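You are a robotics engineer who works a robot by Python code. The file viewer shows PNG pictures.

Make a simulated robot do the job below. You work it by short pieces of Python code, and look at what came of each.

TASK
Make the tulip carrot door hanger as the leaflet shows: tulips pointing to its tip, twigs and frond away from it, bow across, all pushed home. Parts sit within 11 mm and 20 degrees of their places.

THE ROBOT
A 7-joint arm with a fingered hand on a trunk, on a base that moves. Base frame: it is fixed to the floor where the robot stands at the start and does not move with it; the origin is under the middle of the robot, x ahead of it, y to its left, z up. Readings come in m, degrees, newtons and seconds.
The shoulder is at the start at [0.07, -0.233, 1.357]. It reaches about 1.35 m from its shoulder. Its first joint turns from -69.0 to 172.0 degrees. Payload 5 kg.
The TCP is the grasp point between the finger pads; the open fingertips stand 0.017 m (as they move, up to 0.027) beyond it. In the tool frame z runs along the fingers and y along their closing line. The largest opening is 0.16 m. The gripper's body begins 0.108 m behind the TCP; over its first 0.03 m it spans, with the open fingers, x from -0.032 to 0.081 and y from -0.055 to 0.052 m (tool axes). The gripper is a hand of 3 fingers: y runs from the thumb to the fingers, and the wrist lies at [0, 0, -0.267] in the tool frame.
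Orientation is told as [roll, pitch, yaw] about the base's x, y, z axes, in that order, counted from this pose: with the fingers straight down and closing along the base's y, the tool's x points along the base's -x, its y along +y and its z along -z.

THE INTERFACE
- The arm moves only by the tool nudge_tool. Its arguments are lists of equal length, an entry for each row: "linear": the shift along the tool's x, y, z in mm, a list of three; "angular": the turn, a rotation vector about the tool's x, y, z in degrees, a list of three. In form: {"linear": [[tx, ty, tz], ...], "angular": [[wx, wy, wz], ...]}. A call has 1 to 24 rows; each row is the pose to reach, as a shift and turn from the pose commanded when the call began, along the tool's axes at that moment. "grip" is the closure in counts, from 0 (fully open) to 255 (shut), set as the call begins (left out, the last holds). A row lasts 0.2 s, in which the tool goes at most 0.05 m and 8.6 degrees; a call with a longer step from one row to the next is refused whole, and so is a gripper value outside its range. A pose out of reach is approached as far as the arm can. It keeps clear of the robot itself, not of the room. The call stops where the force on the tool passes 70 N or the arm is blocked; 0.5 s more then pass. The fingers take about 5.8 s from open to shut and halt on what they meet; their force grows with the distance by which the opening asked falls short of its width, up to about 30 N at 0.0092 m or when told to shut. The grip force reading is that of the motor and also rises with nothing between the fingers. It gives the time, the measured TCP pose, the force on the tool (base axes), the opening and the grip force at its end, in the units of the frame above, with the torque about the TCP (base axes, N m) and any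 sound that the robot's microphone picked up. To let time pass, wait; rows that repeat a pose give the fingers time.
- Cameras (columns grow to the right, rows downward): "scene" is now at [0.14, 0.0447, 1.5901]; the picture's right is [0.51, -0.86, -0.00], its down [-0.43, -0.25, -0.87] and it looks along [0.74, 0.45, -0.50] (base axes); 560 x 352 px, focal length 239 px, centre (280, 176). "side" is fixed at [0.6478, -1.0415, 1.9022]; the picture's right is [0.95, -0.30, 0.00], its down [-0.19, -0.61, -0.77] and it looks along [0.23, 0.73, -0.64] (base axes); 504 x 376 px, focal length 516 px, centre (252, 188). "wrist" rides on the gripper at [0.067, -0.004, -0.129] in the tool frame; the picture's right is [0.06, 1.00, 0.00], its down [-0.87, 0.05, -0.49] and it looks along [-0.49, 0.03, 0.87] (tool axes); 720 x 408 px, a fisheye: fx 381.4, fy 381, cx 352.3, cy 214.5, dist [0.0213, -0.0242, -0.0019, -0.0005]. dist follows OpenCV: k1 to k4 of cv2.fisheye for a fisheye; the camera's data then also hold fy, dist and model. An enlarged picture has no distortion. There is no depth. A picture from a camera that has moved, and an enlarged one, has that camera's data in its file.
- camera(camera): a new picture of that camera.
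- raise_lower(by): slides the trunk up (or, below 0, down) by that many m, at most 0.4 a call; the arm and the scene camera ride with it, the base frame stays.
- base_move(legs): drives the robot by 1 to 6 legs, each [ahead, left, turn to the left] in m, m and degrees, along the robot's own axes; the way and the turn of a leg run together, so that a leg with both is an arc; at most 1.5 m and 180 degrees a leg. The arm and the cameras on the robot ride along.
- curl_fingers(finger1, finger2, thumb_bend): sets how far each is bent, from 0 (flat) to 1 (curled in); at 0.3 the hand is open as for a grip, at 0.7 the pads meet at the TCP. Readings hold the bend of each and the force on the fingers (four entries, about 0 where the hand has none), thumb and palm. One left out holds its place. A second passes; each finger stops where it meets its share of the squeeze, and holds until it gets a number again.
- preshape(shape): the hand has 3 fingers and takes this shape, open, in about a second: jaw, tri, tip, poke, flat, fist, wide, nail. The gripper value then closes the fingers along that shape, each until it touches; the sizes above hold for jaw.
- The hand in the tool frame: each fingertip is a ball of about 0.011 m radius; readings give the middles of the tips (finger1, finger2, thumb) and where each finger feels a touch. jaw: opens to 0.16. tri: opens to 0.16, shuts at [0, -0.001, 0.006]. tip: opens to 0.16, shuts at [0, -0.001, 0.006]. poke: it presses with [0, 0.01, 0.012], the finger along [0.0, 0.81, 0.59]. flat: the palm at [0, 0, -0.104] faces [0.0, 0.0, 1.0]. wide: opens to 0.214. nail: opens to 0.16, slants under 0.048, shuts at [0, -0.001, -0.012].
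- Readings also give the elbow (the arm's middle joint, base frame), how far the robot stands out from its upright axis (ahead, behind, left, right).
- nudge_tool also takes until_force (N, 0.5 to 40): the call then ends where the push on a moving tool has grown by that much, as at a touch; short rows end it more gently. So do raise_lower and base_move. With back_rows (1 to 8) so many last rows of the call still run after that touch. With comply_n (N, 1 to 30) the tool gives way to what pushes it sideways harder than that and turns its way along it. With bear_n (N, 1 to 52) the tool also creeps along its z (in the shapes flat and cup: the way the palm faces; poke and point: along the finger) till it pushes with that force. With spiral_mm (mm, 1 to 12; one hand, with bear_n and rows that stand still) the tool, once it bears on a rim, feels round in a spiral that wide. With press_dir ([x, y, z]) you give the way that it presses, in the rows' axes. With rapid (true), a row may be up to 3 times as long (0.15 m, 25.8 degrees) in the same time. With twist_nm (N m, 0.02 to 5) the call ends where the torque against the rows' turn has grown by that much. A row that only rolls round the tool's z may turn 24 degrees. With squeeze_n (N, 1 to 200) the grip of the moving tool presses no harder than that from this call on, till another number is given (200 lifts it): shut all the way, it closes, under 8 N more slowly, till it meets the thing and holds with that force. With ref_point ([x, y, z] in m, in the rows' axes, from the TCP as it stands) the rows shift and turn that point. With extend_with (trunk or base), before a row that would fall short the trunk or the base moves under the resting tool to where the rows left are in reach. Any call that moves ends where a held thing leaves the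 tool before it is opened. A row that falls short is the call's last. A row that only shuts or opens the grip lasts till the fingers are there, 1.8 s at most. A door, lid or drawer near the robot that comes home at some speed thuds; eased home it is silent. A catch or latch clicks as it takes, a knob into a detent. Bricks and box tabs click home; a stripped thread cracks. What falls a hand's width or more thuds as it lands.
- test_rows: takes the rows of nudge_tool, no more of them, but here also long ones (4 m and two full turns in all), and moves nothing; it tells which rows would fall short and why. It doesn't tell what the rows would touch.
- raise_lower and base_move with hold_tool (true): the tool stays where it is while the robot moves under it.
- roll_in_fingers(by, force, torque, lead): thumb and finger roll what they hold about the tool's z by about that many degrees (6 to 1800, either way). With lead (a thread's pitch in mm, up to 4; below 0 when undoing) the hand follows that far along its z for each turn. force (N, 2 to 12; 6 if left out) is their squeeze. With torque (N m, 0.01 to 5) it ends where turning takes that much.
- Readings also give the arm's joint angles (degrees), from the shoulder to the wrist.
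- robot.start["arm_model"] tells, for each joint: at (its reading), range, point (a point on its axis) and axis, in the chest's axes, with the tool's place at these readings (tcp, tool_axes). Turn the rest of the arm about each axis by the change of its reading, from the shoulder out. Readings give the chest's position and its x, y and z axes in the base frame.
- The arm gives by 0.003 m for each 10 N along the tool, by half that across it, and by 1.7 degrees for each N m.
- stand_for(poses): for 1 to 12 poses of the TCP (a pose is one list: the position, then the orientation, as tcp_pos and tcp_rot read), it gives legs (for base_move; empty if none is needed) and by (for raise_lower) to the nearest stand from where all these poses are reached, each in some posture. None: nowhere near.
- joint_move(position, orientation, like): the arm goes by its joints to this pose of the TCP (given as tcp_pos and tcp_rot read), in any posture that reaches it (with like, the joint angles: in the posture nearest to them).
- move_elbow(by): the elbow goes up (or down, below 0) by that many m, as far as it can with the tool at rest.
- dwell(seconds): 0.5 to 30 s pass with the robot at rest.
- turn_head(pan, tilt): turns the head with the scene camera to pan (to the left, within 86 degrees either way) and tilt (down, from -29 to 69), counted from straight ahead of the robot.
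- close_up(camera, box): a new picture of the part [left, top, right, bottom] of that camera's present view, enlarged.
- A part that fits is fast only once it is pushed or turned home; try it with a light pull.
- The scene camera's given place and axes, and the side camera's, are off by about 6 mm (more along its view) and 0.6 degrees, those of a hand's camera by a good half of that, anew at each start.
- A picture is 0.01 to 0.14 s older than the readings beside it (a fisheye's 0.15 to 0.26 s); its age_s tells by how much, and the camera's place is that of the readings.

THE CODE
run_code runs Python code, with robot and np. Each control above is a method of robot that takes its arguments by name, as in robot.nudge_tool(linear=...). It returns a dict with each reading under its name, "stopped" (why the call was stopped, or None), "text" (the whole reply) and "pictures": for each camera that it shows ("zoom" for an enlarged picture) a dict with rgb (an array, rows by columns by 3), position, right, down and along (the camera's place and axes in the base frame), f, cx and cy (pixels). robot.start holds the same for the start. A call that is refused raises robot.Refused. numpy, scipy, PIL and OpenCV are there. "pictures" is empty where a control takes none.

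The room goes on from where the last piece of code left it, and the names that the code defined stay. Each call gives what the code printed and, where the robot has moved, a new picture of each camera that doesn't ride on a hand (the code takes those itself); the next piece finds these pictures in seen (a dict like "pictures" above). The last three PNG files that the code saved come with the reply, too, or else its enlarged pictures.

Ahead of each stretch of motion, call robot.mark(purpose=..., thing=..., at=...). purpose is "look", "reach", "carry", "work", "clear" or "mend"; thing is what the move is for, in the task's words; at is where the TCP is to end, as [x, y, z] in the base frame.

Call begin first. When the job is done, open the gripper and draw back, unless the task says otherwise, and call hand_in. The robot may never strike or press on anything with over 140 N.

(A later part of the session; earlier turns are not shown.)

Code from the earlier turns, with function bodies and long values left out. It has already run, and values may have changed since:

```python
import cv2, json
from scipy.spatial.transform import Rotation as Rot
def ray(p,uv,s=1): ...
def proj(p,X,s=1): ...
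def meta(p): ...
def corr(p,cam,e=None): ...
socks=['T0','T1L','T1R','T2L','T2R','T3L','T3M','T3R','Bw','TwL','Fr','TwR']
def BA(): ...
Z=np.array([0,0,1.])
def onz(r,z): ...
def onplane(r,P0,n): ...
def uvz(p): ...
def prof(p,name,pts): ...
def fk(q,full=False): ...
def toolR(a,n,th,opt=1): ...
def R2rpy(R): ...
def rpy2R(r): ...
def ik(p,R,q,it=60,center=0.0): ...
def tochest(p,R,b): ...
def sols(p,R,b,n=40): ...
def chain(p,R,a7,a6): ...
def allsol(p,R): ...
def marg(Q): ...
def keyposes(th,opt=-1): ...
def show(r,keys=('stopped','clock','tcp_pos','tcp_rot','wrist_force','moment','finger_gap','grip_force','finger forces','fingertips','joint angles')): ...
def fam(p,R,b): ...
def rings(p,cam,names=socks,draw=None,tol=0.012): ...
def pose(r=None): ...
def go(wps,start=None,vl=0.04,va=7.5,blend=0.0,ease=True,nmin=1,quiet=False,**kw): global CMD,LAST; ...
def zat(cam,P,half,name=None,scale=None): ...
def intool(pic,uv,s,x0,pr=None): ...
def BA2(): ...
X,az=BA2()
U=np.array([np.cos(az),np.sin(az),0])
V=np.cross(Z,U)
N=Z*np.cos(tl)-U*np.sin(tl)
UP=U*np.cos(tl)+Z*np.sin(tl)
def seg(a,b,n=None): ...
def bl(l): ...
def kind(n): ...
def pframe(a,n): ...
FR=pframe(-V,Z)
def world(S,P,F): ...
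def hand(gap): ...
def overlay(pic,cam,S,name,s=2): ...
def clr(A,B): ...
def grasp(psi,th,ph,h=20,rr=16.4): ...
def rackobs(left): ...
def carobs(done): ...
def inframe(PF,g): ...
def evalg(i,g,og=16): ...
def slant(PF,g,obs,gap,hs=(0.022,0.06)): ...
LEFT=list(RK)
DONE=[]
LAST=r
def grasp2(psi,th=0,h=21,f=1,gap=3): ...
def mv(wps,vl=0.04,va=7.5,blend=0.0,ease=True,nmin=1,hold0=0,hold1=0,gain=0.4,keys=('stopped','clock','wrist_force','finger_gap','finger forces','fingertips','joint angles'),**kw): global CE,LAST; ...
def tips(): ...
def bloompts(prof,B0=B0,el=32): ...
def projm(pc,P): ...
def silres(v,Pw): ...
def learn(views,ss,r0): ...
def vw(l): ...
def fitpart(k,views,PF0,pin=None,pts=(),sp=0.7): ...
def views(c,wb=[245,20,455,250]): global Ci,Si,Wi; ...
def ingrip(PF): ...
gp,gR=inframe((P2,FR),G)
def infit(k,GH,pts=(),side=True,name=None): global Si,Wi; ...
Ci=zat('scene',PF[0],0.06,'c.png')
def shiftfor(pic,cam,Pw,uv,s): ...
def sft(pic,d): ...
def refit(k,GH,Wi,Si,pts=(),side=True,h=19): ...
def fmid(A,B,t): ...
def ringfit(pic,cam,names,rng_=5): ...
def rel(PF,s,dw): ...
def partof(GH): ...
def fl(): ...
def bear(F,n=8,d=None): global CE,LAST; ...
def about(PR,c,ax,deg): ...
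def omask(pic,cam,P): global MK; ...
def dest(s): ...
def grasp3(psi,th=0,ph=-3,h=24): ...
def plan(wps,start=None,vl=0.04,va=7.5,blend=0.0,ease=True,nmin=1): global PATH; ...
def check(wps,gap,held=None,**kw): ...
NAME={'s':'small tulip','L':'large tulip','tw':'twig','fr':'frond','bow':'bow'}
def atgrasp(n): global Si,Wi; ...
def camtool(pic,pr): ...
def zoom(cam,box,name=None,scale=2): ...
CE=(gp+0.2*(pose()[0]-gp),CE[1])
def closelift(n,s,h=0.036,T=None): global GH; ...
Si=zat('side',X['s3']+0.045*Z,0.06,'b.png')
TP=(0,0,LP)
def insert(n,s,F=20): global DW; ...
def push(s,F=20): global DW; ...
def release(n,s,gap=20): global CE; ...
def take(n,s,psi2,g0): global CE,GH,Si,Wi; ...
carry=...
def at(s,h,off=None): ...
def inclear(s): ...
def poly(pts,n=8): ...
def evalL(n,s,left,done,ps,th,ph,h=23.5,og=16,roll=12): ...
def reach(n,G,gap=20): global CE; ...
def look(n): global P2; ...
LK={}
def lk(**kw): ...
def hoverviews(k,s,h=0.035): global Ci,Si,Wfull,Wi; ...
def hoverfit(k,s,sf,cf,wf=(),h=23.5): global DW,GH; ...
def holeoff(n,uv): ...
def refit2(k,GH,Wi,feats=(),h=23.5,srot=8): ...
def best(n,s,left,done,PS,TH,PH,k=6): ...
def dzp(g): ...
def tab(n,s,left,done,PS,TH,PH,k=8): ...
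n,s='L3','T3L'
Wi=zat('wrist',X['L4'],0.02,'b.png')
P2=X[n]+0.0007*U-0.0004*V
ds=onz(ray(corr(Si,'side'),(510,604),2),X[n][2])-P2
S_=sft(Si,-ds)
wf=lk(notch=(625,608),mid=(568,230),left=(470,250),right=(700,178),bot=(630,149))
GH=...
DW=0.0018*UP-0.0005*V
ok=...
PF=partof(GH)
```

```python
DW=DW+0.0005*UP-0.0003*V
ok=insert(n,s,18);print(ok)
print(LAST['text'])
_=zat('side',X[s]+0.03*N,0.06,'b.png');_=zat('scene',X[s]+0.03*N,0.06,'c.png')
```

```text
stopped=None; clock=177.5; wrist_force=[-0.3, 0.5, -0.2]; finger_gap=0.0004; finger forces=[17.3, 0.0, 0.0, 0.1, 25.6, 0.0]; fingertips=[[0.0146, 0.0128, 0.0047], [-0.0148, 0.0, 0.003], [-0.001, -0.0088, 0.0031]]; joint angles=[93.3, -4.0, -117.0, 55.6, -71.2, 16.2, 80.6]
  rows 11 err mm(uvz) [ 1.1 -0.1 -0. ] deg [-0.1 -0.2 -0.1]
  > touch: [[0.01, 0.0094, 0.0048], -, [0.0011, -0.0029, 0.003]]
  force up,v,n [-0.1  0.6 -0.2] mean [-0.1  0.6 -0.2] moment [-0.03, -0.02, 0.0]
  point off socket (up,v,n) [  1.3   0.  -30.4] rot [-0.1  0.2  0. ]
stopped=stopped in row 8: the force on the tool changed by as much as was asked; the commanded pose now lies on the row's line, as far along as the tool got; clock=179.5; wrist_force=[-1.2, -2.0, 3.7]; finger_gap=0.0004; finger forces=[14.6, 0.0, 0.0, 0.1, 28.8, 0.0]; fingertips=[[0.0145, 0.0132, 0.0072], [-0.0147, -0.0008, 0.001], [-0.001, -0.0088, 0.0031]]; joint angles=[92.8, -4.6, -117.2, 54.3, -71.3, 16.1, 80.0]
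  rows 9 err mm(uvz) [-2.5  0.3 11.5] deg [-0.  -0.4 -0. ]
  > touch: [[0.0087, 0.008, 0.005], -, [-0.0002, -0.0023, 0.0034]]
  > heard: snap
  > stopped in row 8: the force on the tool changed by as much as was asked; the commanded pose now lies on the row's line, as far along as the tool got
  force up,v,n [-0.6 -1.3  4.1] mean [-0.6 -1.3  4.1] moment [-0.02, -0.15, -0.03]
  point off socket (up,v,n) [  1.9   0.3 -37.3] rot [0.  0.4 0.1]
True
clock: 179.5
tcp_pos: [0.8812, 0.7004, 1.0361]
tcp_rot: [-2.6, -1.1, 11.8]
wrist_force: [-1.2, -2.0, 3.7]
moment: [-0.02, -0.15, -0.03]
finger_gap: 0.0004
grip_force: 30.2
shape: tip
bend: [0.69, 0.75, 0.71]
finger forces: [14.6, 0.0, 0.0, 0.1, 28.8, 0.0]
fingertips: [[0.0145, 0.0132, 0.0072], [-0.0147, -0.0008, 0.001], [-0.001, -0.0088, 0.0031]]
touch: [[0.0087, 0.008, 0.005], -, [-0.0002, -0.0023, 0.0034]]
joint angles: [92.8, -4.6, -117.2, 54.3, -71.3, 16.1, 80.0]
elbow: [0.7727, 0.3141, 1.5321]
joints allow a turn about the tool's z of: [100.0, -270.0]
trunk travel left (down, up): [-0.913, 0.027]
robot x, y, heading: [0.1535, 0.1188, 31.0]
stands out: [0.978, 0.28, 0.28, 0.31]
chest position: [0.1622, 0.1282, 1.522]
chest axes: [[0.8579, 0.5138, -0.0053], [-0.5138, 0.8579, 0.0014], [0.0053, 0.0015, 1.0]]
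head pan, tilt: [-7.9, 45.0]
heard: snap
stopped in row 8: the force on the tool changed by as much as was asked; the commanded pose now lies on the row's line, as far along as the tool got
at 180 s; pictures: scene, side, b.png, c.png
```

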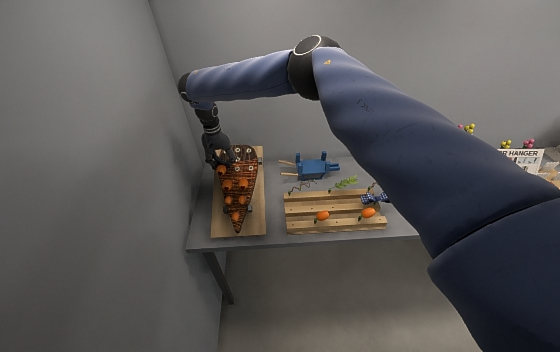

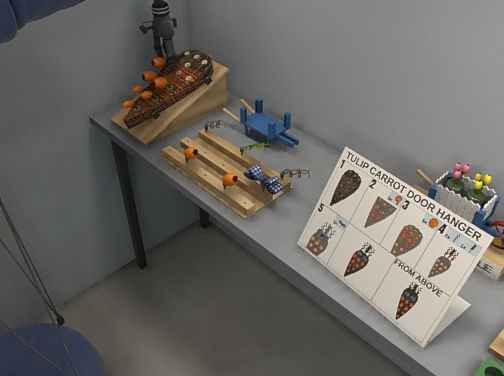

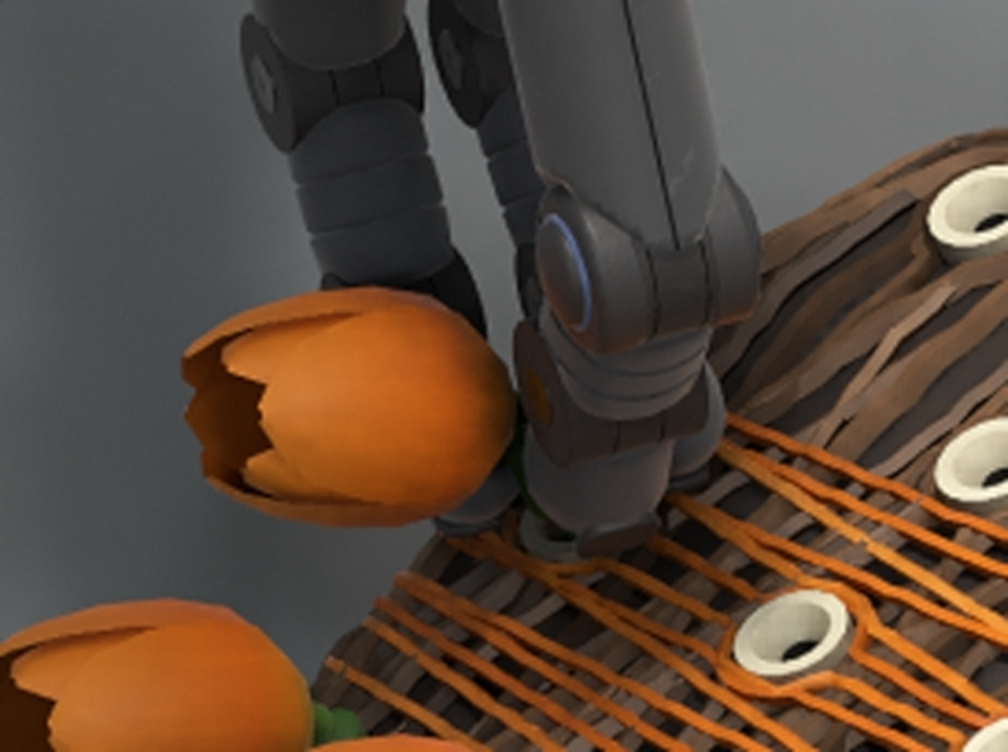

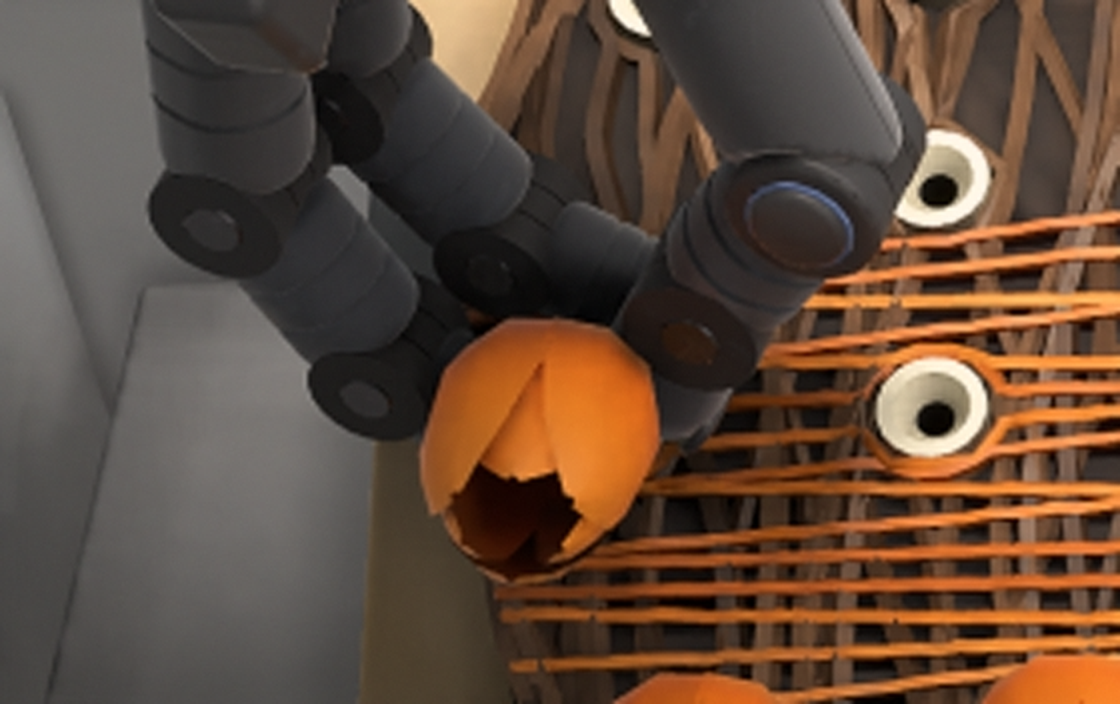

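```python
ok=release(n,s,18);print(ok)
```

```text
slant [[-18.0, -13.0, 22.0], [-18.0, -13.0, 60.0]] clear [2.0, 2.8, 8.1]
stopped=None; clock=183.1; wrist_force=[0.3, 0.0, 0.3]; finger_gap=0.0205; finger forces=[0.1, 0.1, 0.0, 0.0, 0.0, 0.0]; fingertips=[[0.0152, 0.0201, 0.0066], [-0.0149, 0.0204, 0.0059], [-0.0009, -0.0209, 0.0044]]; joint angles=[98.3, -4.7, -118.1, 58.0, -72.0, 20.6, 83.0]
  rows 7 err mm(uvz) [-5.  -1.4  1.5] deg [0.2 0.2 0.1]
True
at 183 s; pictures: scene, side, c.png
```

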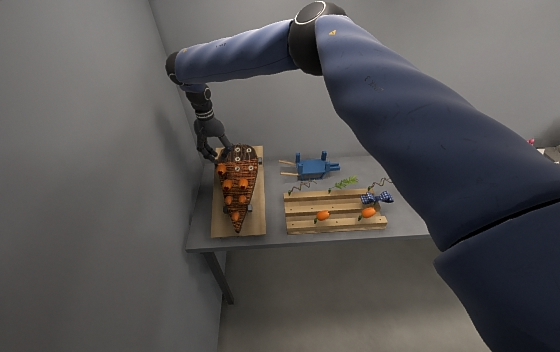

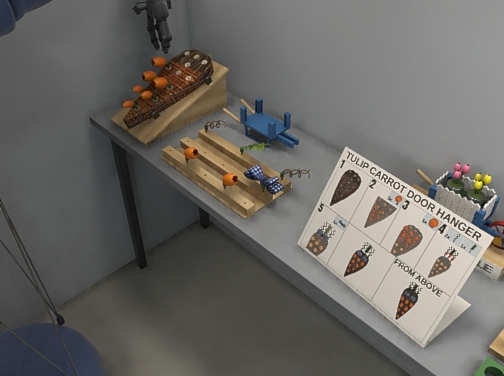

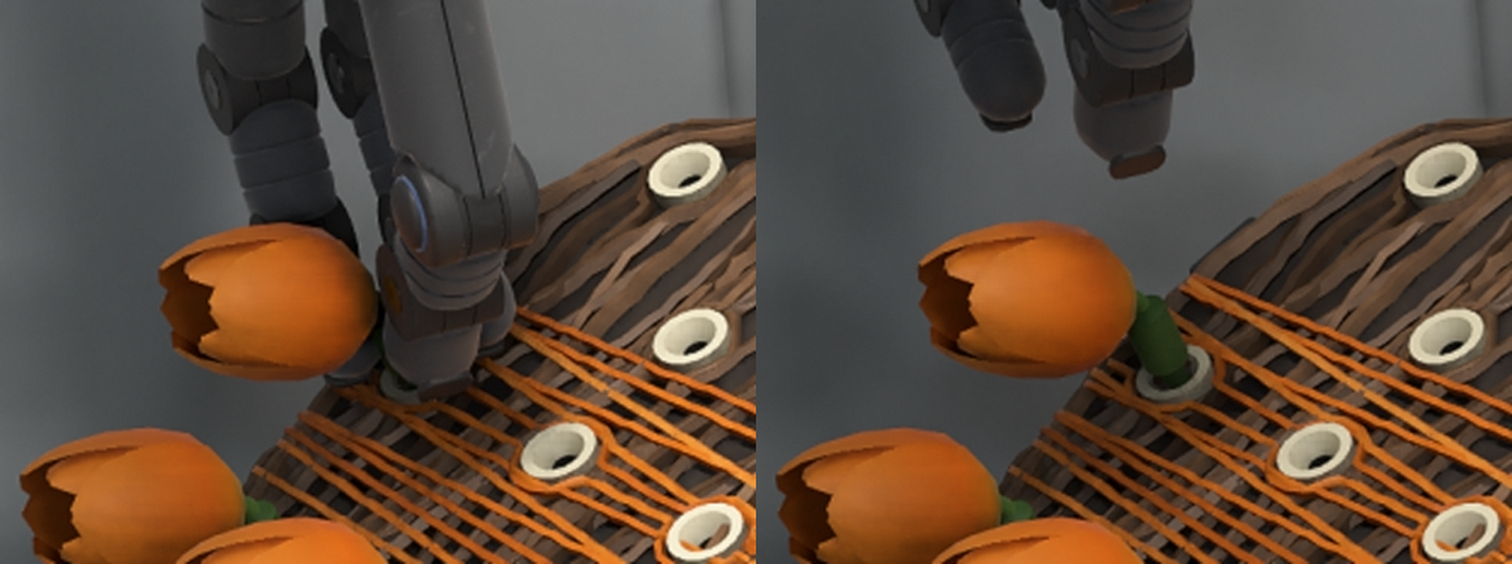

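```python
def _reach(n,G,gap=20,hs=(0.022,0.06),up=0.04):
    global gp,gR
    gp,gR=inframe((X[n],FR),G);o=slant((X[n],FR),G,rackobs(LEFT),gap,hs)
    p,R=CE;top=gp+o[1]+up*Z;a=p+0.3*(top-p);a[2]=max(p[2]+RUP,1.05)
    b=top+0.12*(p-top);b[2]=max(b[2],top[2]+0.01)
    wps=[(a,fmid(R,gR,0.35)),(b,fmid(R,gR,0.93)),(gp+o[1],gR),(gp+o[0],gR),(gp,gR)]
    for vl,va in (([0.045,0.045,0.035,0.022,0.011],7.5),([0.048,0.048,0.04,0.025,0.012],8.2),([0.049,0.049,0.045,0.03,0.015],8.4)):
        kw=dict(vl=vl,va=va,blend=0.4)
        if len(plan(wps,CE,**kw)['linear'])<=24: break
    else: print('too long');return
    c,ok=check(wps,gap,**kw)
    if c<1 or not ok: print('not going');return
    robot.mark(purpose='reach',thing=NAME[kind(n)],at=gp.tolist())
    mv(wps,hold1=0,**kw);return True
RUP=0.005
n,s='L2','T3M'
for a in [(15,5,-3),(18,5,-3),(20,6,-3)]: print(a,evalL(n,s,[x for x in LEFT if x!=n],DONE,*a,og=19))
G=grasp3(18,5,-3,23.8);HG=23.8
if reach(n,G,20): look(n)
```

```text
(15, 5, -3) [ 2.7 54.4  9.9]
(18, 5, -3) [ 3.2 55.5 11.6]
(20, 6, -3) [ 3.4 55.9 13.2]
  slant [[-31.0, -13.0, 22.0], [-31.0, -13.0, 60.0]] clear [3.4, 5.6, 22.5]
  path clearance [19, 14, 24, 41, 38, 30, 34, 53, 81, 112, 108, 90, 59, 33, 23, 18, 11, 7, 5, 3] every row is in reach
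stopped=None; clock=187.4; wrist_force=[1.3, 0.0, 0.3]; finger_gap=0.0204; finger forces=[0.0, 0.0, 0.0, 0.0, 0.0, 0.0]; fingertips=[[0.0152, 0.0201, 0.0066], [-0.0149, 0.0204, 0.0059], [-0.0009, -0.0209, 0.0044]]; joint angles=[92.3, 33.6, -124.1, 102.6, -62.5, -1.7, -0.2]
  rows 20 err mm(uvz) [ 0.4 -1.3  0.6] deg [-0.6 -0.1 -0.3]
  part offset u,v [-0.4 -2.1] rms 1.4726133909902213
to go [-0.7941 -0.8281 -0.6257]
at 187 s; pictures: scene, side, b.png, a.png
```

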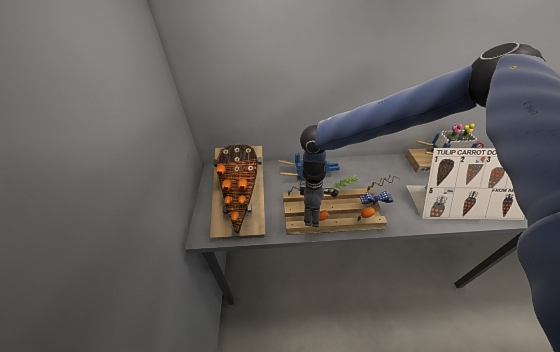

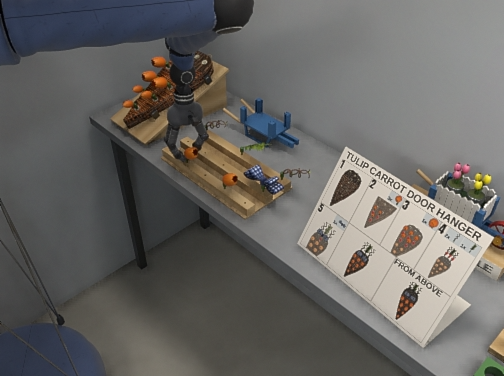

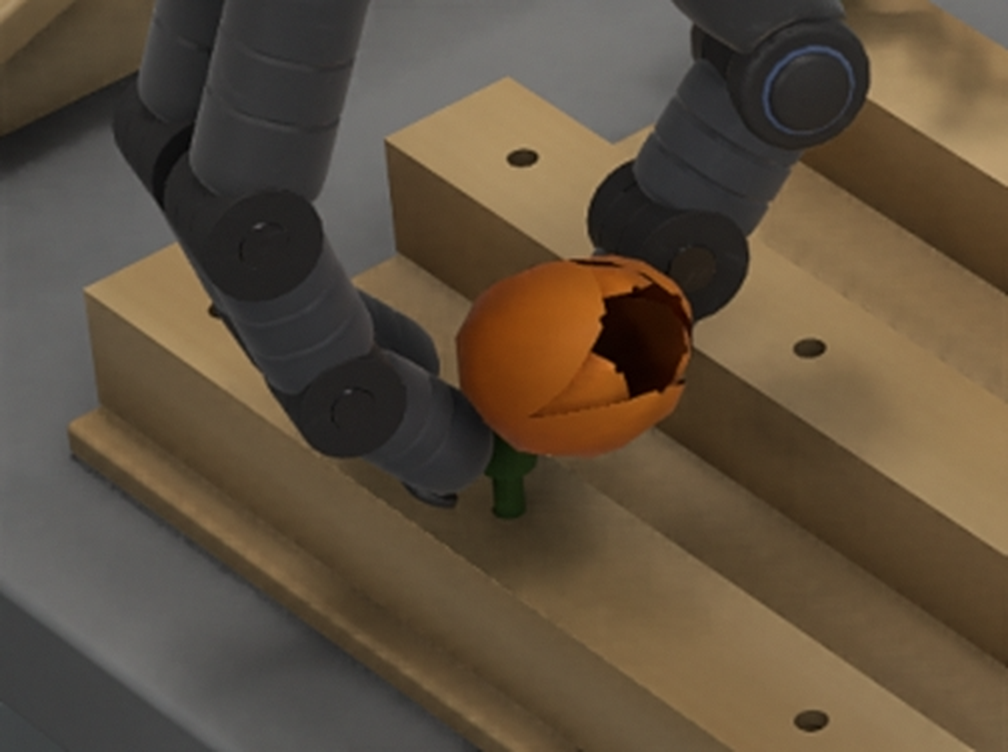

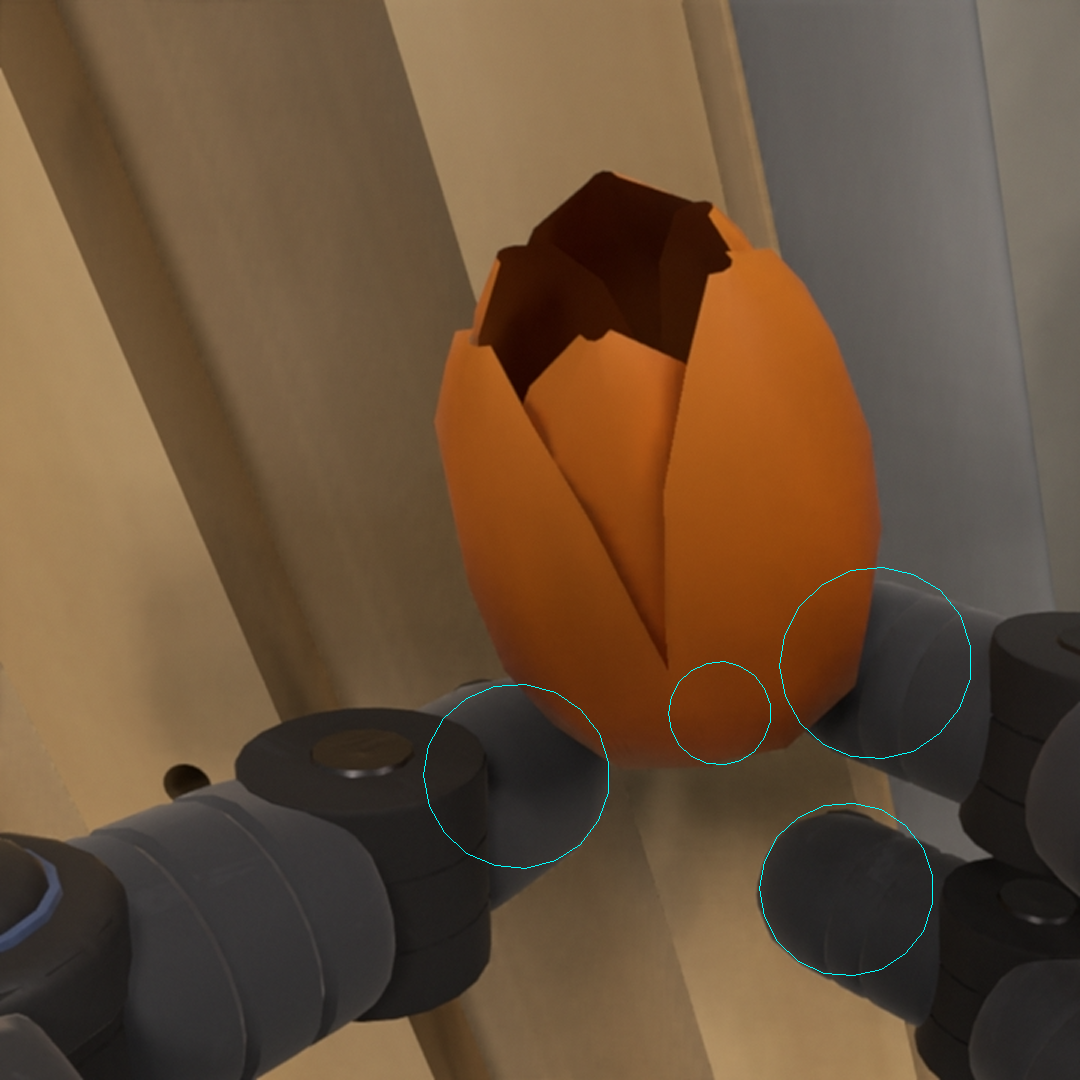

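```python
d=holeoff('L3',(187,781))
def kpoff(n,wf):
    D=[onz(ray(corr(Wi,'wrist'),uv,1.5),X[n][2]+q[2]/1000)-(X[n]+FR@np.array(q)/1000) for uv,q in wf]
    print('kp offsets',np.round([uvz(x)[:2]*1000 for x in D],1).tolist());return np.mean(D,0)
d2=kpoff(n,lk(notch=(667,668),mid=(594,337),left=(474,342),right=(725,262),bot=(605,173)))
ds=np.array([d,d2,P2-X[n]]);print(np.round([uvz(x)*1000 for x in ds],1))
if np.abs(ds-ds.mean(0)).max()<0.0015:
    P2=X[n]+ds.mean(0)
    ok=take(n,s,None,grasp3(29,6,-4,23.8));print(ok)
```

```text
hole offset [-2.6 -4.1  0. ]
kp offsets [[-0.9, -3.6], [-0.8, -2.8], [-1.1, -2.6], [-0.2, -2.9], [-0.9, -2.1]]
[[-2.6 -4.1  0. ]
 [-0.8 -2.8  0. ]
 [-0.4 -2.1  0. ]]
at 187 s; pictures: none, as the robot has not moved
```

```python
W0=Wi
look(n)
print(np.abs(W0['rgb'].astype(float)-Wi['rgb']).mean(),W0['position'],Wi['position'],W0.get('age_s'),Wi.get('age_s'))
print(cv2.phaseCorrelate(W0['rgb'][100:450,250:620].mean(2),Wi['rgb'][100:450,250:620].mean(2)))
overlay(Si,'side',tips()+[world(np.array([[0,0,0,3.]]),X[q],FR) for q in('L2','L3','s2','s1')],'b.png',2)
Ci=zat('scene',X[n]+0.02*Z,0.08);overlay(Ci,'scene',tips()+[world(np.array([[0,0,0,3.]]),X[q],FR) for q in('L2','L3','s2','s1','L1','L4')],'c.png',2)
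```

```text
part offset u,v [-0.4 -2.1] rms 1.4806266920372217
to go [-0.796  -0.8292 -0.6257]
1.6310918209876544 [0.8713 0.235  1.0582] [0.8713 0.235  1.0582] 0.23 0.23
((0.5046118584264434, -0.003651132847920735), 0.9790315717645933)
at 187 s; pictures: a.png, b.png, c.png
```

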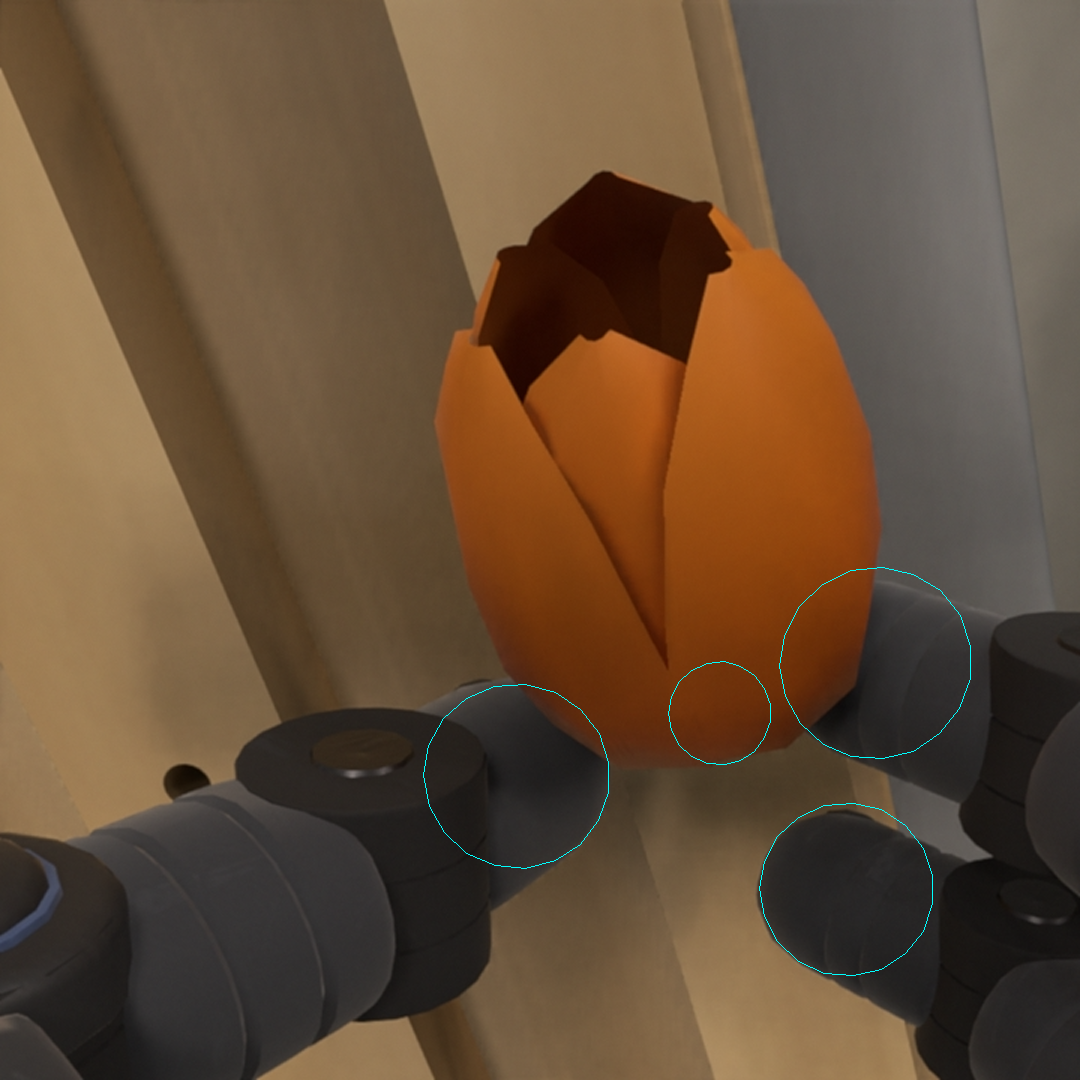

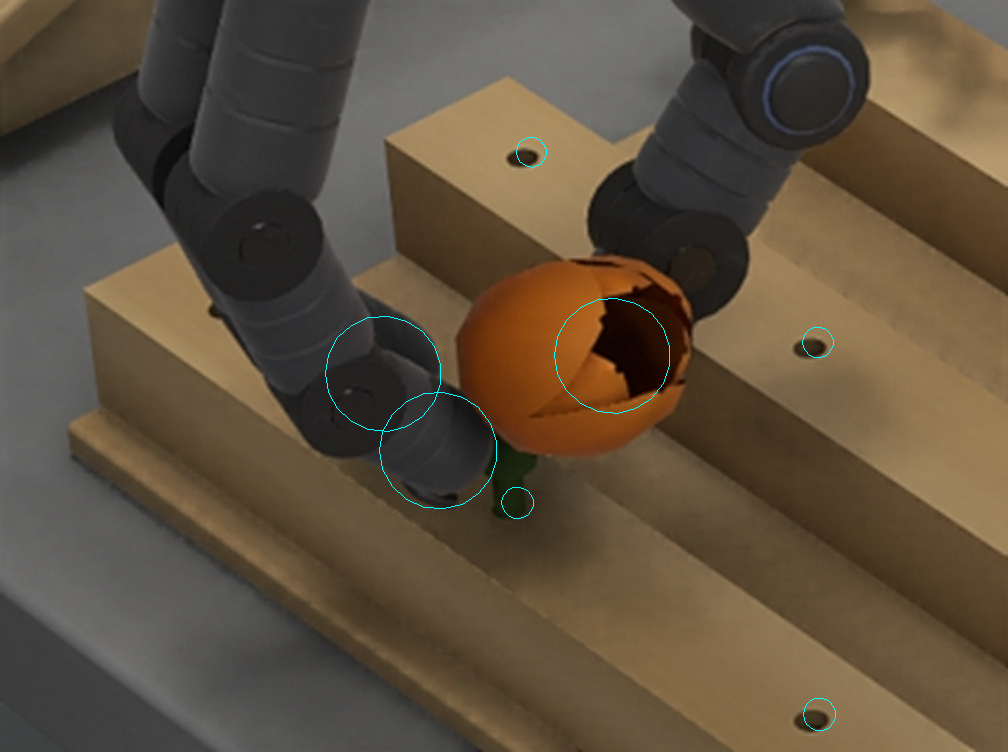

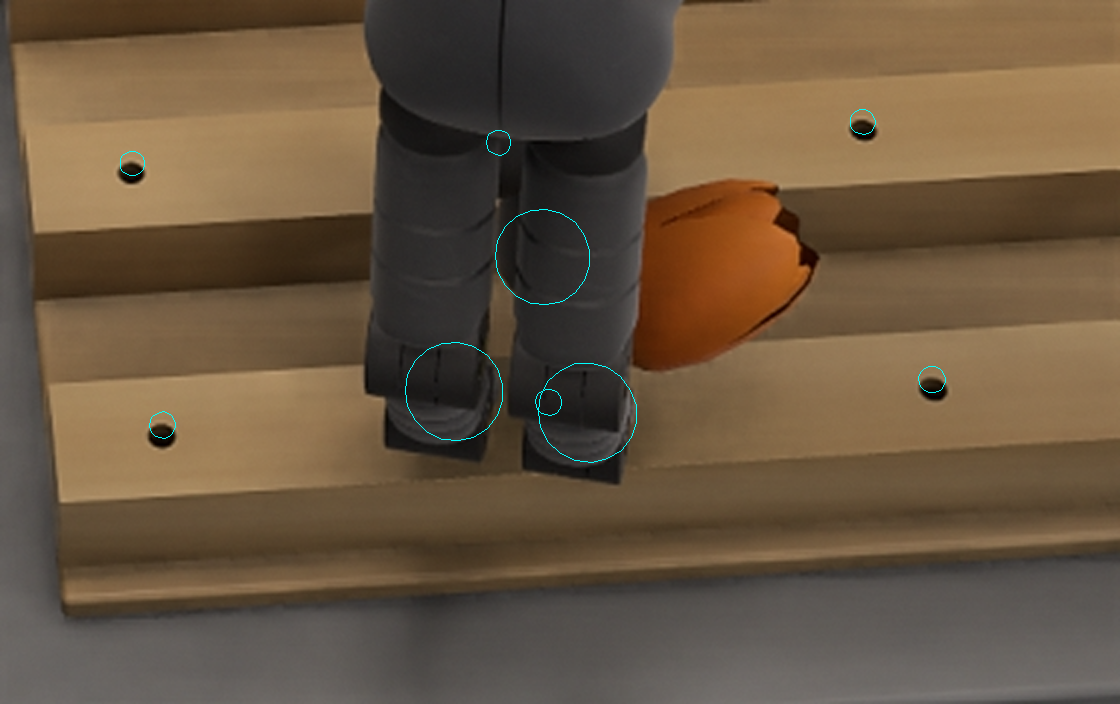

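```python
P2=X[n]-0.0008*U-0.0018*V
ok=take(n,s,None,grasp3(29,6,-4,23.8));print(ok)
```

```text
stopped=None; clock=188.8; wrist_force=[-0.5, -0.6, 0.2]; finger_gap=0.0024; finger forces=[9.0, 0.0, 0.0, 0.0, 10.2, 0.0]; fingertips=[[0.0152, 0.0131, 0.0061], [-0.015, 0.0031, 0.0035], [-0.0003, -0.0107, 0.003]]; joint angles=[92.2, 33.5, -124.2, 103.0, -62.7, -2.4, 0.3]
  rows 5 err mm(uvz) [-0.1  0.4  0.6] deg [-0.1  0.3 -0.2]
  > mean force: [0.06, -0.26, 0.44]
  > touch: [[0.0093, 0.0082, 0.0044], -, [0.0012, -0.0021, 0.0037]]
  give way [0. 0. 0.]
stopped=None; clock=190.9; wrist_force=[0.5, 0.7, -0.3]; finger_gap=0.0024; finger forces=[8.8, 0.0, 0.1, 0.0, 10.1, 0.0]; fingertips=[[0.0151, 0.0127, 0.007], [-0.015, 0.0031, 0.0035], [-0.0002, -0.0103, 0.0029]]; joint angles=[94.6, 34.5, -122.9, 105.3, -64.9, -1.1, 1.4]
  rows 9 err mm(uvz) [-1.1  0.6 -0.3] deg [-0.1  0.2 -0.3]
  > touch: [[0.0099, 0.0074, 0.0051], -, [0.001, -0.0018, 0.0034]]
  fit [-3.6 -0.6 -1.5  0.  -0.5  1.5] rms 0.3 tips [[5.1, -12.6, 24.5], [3.6, 15.2, 25.4]] psi,th,ph [30.5  5.6 -4.3]
True
at 191 s; pictures: scene, side, a.png, b.png
```

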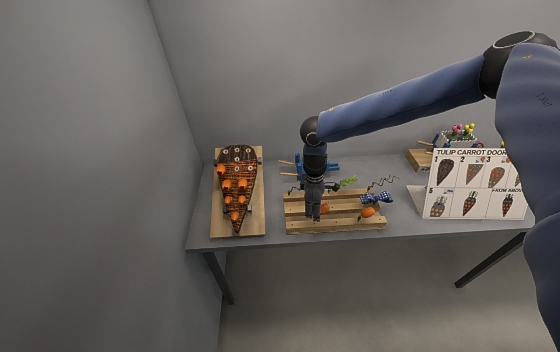

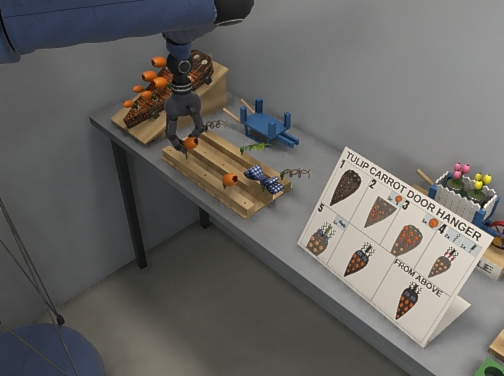

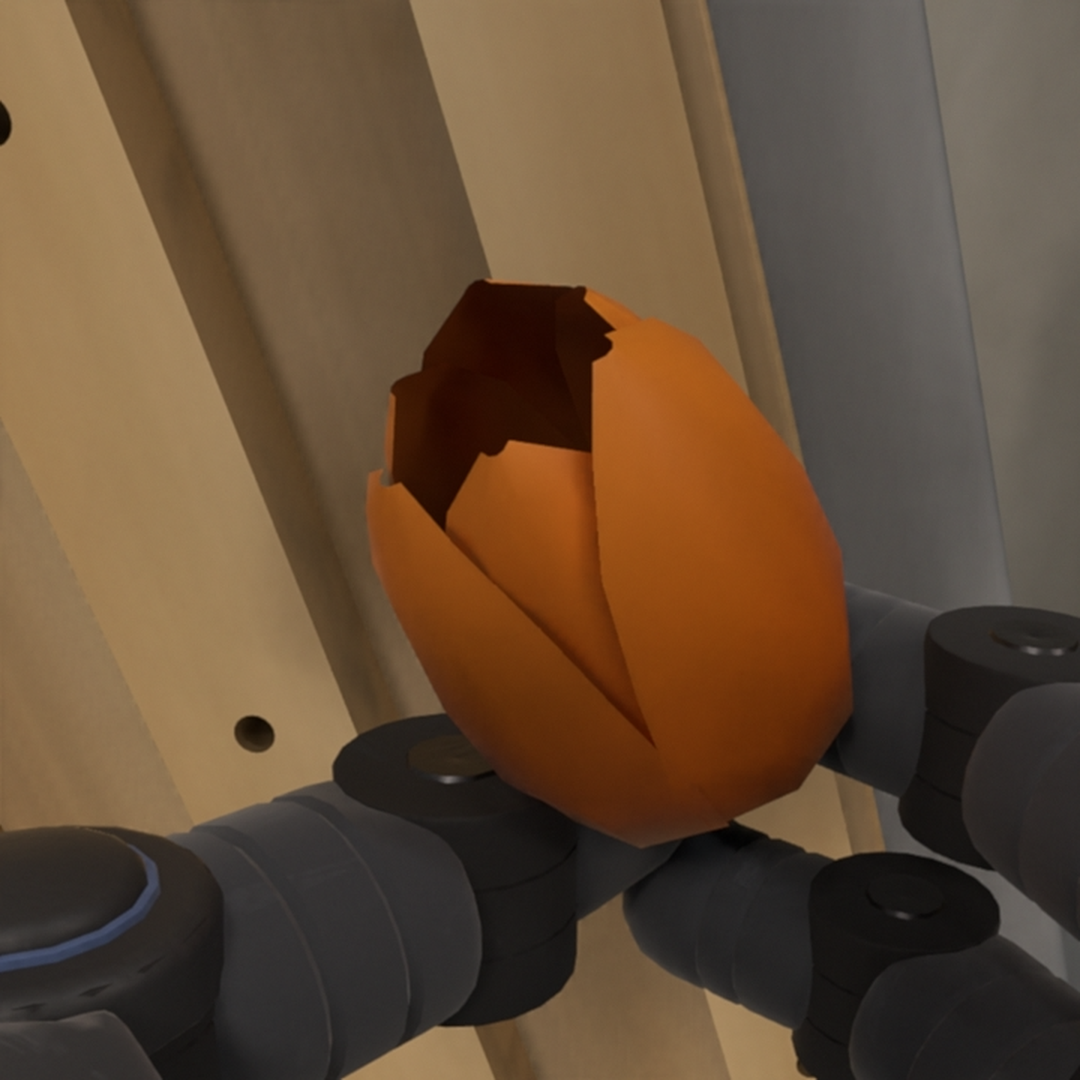

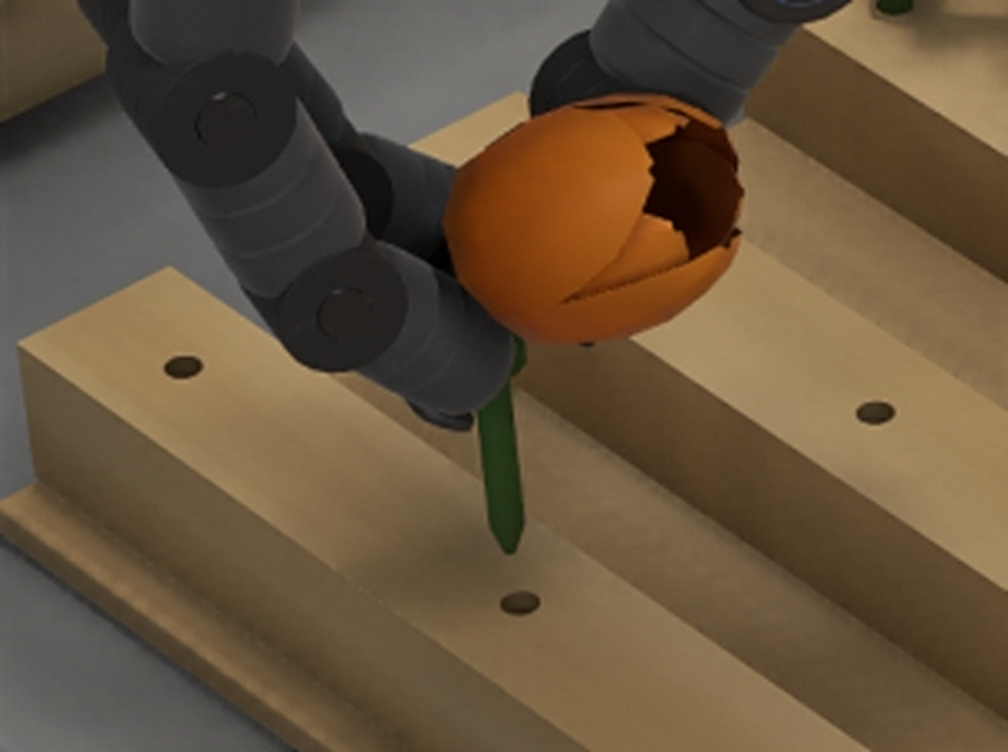

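```python
print(LAST['grip_force'])
def liftfit(n,hole,tp,pg,wf,h):
    global GH
    ds=onz(ray(corr(Si,'side'),hole,2),X[n][2])-P2;S_=sft(Si,-ds)
    GH,PF=refit2(None,GH,Wi,[(S_,'side',tp,2,TP),(S_,'side',pg,2,'peg')]+[(Wi,'wrist',uv,1.5,q) for uv,q in wf],h=h)
    t=np.degrees(Rot.from_matrix(FR.T@PF[1]).as_rotvec());print('tilt',t);return t
t=liftfit(n,(520,602),(510,553),(497,420),lk(notch=(656,747),mid=(494,450),left=(386,482),right=(606,347),bot=(483,281)),23.8)
LEFT.remove(n);DW=0.0012*UP-0.0004*V;YAW=0
if np.abs(t[:2]).max()<7: print(carry(n,s,1.06))
```

```text
13.9
  fit [-0.1 -0.   2.1  0.9  1.2  0.  -3.1  0.  -0.2] rms 0.48 tips [[5.3, -12.6, 22.7], [3.7, 15.2, 23.1]] psi,th,ph [30.5  7.  -4.5]
tilt [ 2.0196  1.1238 12.935 ]
  path clearance [74, 91, 103, 107, 112, 110, 111, 116, 115, 99, 81, 63, 48, 39, 39, 47, 38, 23, 15] every row is in reach
stopped=None; clock=195.2; wrist_force=[0.0, -0.4, 0.4]; finger_gap=0.0003; finger forces=[12.0, 0.0, 0.0, 0.0, 16.0, 0.0]; fingertips=[[0.0151, 0.0127, 0.007], [-0.0151, 0.0015, 0.003], [-0.0003, -0.0102, 0.004]]; joint angles=[91.5, 16.2, -102.9, 85.8, -66.1, -11.3, 102.9]
  rows 20 err mm(uvz) [ 2.3 -1.2  0.5] deg [0.1 0.  0. ]
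  > touch: [[0.0108, 0.0084, 0.0049], -, [-0.0004, -0.0015, 0.0048]]
True
at 195 s; pictures: scene, side, a.png, b.png, c.png
```

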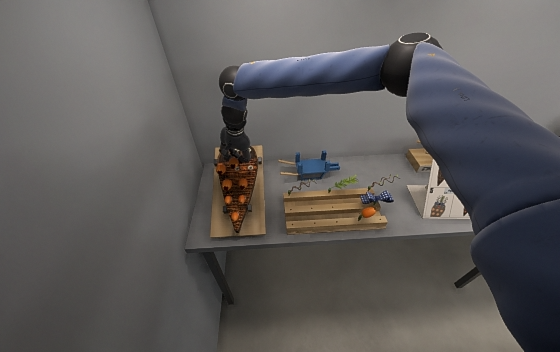

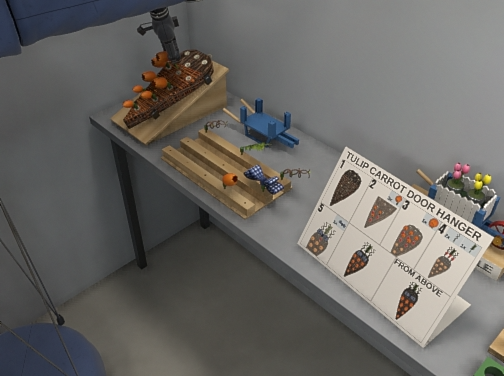

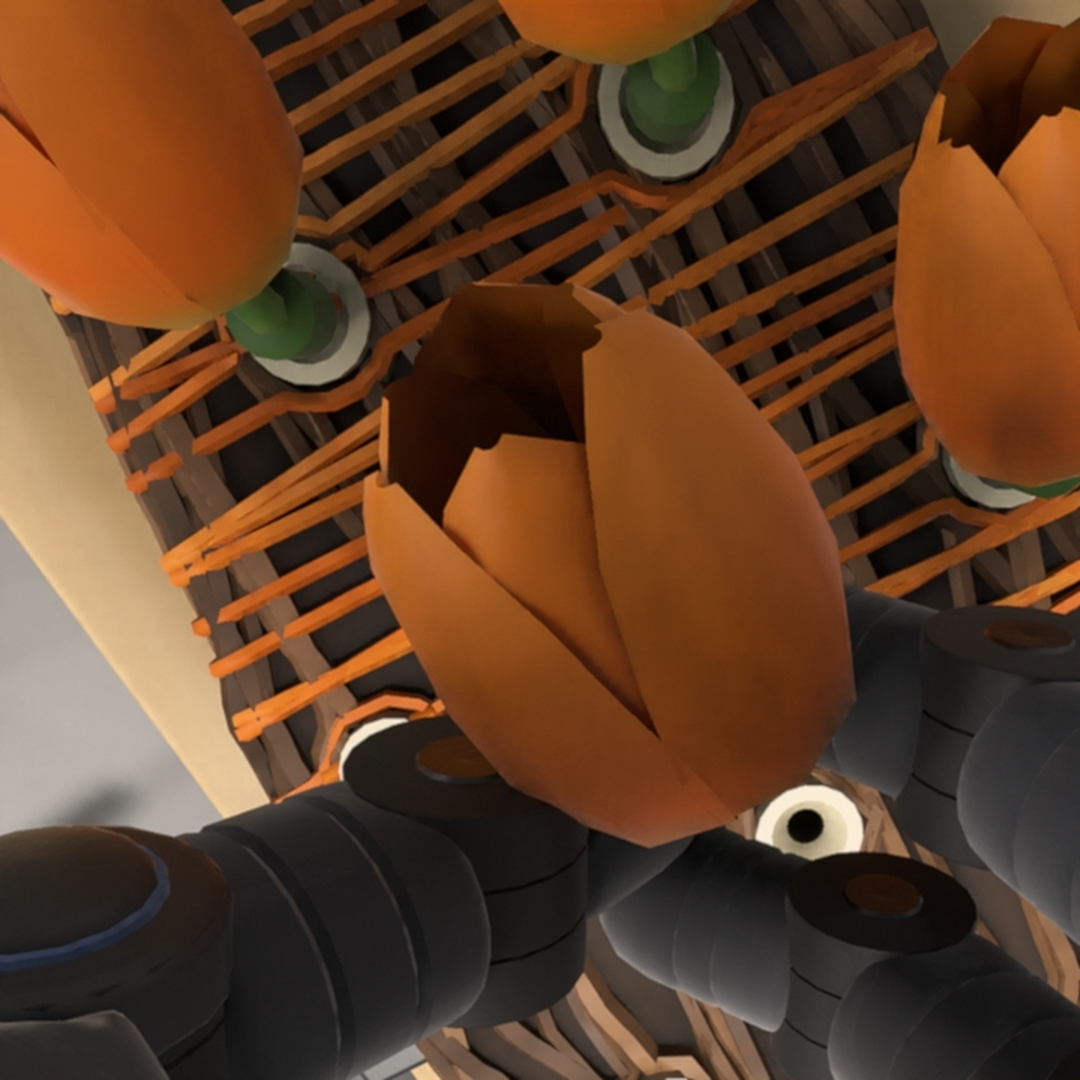

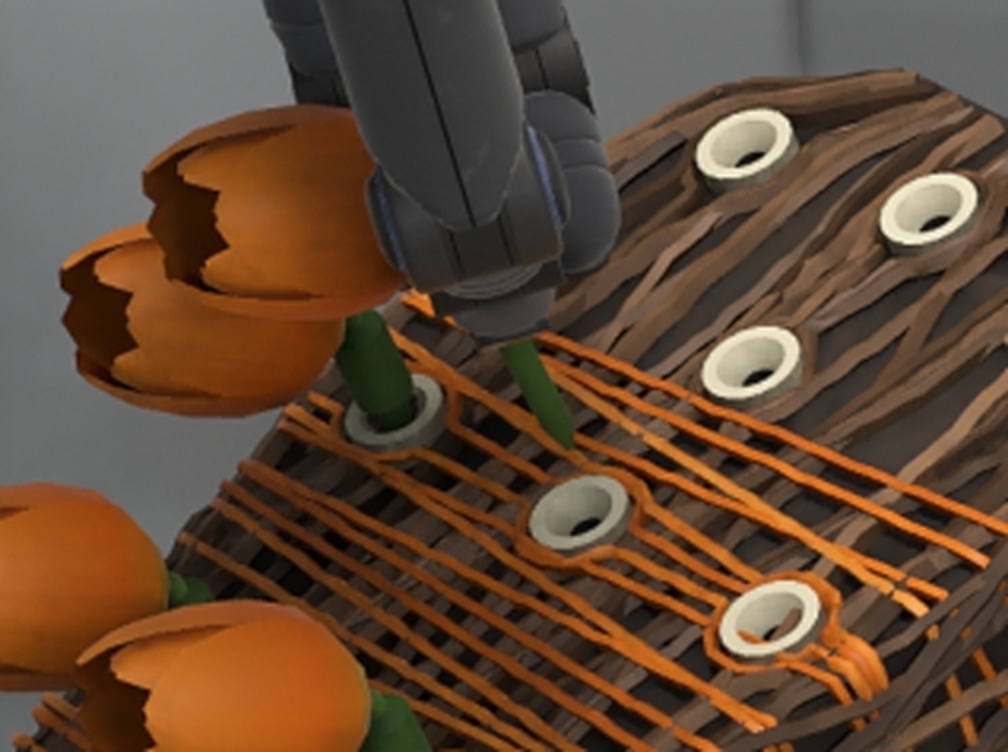

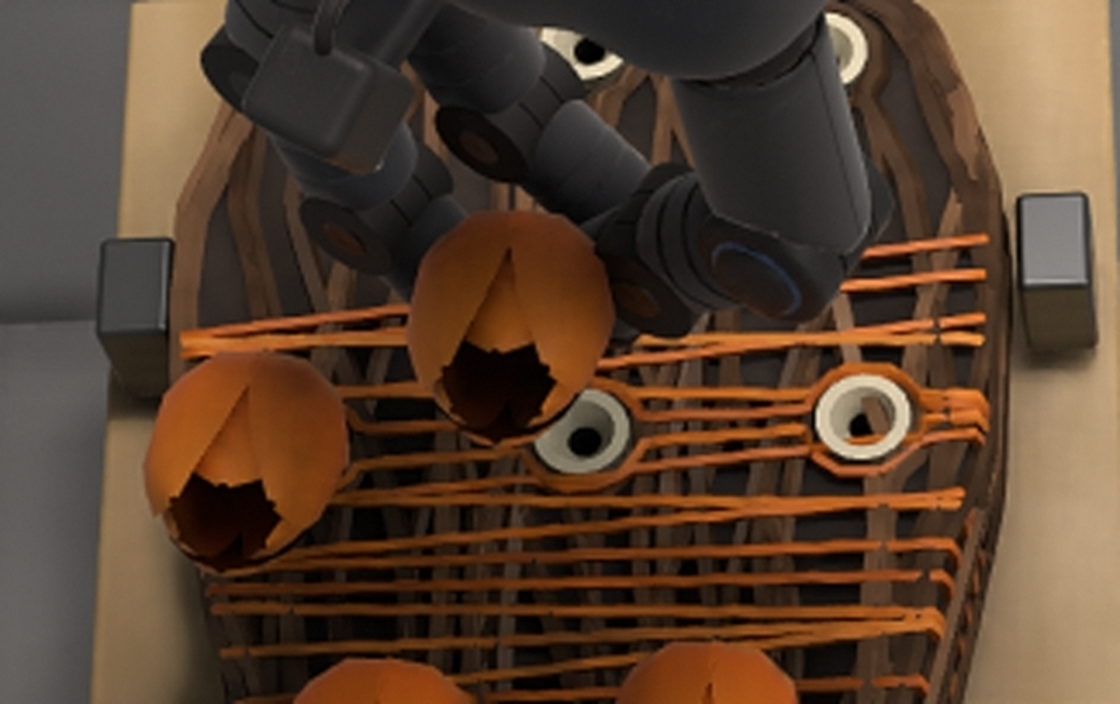

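```python
ok=hoverfit('L',s,[((570,447),TP),((520,355),'peg')],lk(notch=(510,247)),lk(notch=(660,739),mid=(488,445),left=(383,483),right=(597,343),bot=(466,285)),h=23.8)
print(ok);c=inclear(s)
if ok and c>3:
    ok=insert(n,s,18);print(ok)
    if ok: print(release(n,s,18))
```

```text
ring wrist ['T0', 'T1L', 'T1R', 'T2L', 'T2R', 'T3L', 'T3M', 'T3R', 'Bw', 'TwL', 'Fr', 'TwR'] up,v 2.5 -0.75 peak 5.1
  ring scene ['T0', 'T1L', 'T1R', 'T2L', 'T2R', 'T3L', 'T3M', 'T3R', 'Bw', 'TwL', 'Fr', 'TwR'] up,v 0.25 0.75 peak 4.4
  fit [-0.6 -0.3 -0.4  1.5  1.3  2.6  0.2  0.3  0.4 -0.  -0.1 -0.2] rms 0.22 tips [[5.4, -12.6, 23.6], [5.0, 15.1, 22.1]] psi,th,ph [33.   9.  -5.1]
   seen minus fit side [  0   0 -30] [0.2 0.  0.2]
   seen minus fit scene [18.  3. 67.] [-0.4 -0.2 -0.3]
  DW [ 2.3 -0.6 -0. ]
  point off socket (up,v,n) [ 3.1 -2.3 14.4] rot [1.7 1.2 2.6]
True
  yaw 0 clear on the way down [23.9, 19.8, 16.4, 13.9, 12.6, 12.6] opened 11.4
stopped=None; clock=197.5; wrist_force=[0.0, 0.3, 0.1]; finger_gap=0.0004; finger forces=[10.6, 0.0, 0.1, 0.0, 13.2, 0.0]; fingertips=[[0.0151, 0.0127, 0.007], [-0.0151, 0.0015, 0.003], [-0.0002, -0.011, 0.0036]]; joint angles=[88.3, 16.2, -103.3, 81.9, -62.3, -10.8, 100.9]
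  rows 10 err mm(uvz) [ 1.1 -0.2  1.4] deg [ 0.2  0.2 -0. ]
  > touch: [[0.0094, 0.0071, 0.0053], -, [0.0003, -0.0026, 0.0036]]
  force up,v,n [0.2 0.3 0. ] mean [0.2 0.3 0. ] moment [0.02, -0.01, -0.01]
  point off socket (up,v,n) [  1.2  -0.3 -29.1] rot [ 0.1 -0.3  0.1]
stopped=stopped in row 8: the force on the tool changed by as much as was asked; the commanded pose now lies on the row's line, as far along as the tool got; clock=199.7; wrist_force=[-2.2, -3.3, 3.5]; finger_gap=0.0013; finger forces=[17.7, 0.0, 0.0, 0.0, 29.8, 0.0]; fingertips=[[0.0153, 0.0131, 0.0055], [-0.0154, -0.0013, 0.0023], [-0.0001, -0.0091, 0.0026]]; joint angles=[87.5, 15.9, -103.1, 80.9, -62.0, -11.1, 100.2]
  rows 9 err mm(uvz) [-3.3  0.6 11.2] deg [0.2 0.3 0. ]
  > touch: [[0.0103, 0.0079, 0.0055], -, [-0.0015, -0.0019, 0.0029]]
  > heard: snap
  > stopped in row 8: the force on the tool changed by as much as was asked; the commanded pose now lies on the row's line, as far along as the tool got
  force up,v,n [-2.  -2.   4.5] mean [-2.  -2.   4.5] moment [0.01, 0.04, -0.06]
  point off socket (up,v,n) [  0.4   0.6 -37.3] rot [ 0.  -0.3  0.1]
True
  slant [[-31.0, -9.0, 22.0], [-31.0, -9.0, 60.0]] clear [1.5, 3.3, 13.0]
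stopped=None; clock=203.1; wrist_force=[0.4, 0.5, 0.3]; finger_gap=0.018; finger forces=[0.1, 0.1, 0.0, 0.1, 0.0, 0.1]; fingertips=[[0.0152, 0.0192, 0.0061], [-0.0155, 0.0189, 0.0061], [0.0004, -0.0218, 0.0051]]; joint angles=[91.2, 15.6, -100.7, 81.6, -66.1, -8.6, 101.7]
  rows 8 err mm(uvz) [-2.7  0.4 -0.5] deg [-0.  -0.1 -0. ]
True
at 203 s; pictures: scene, side, c.png
```

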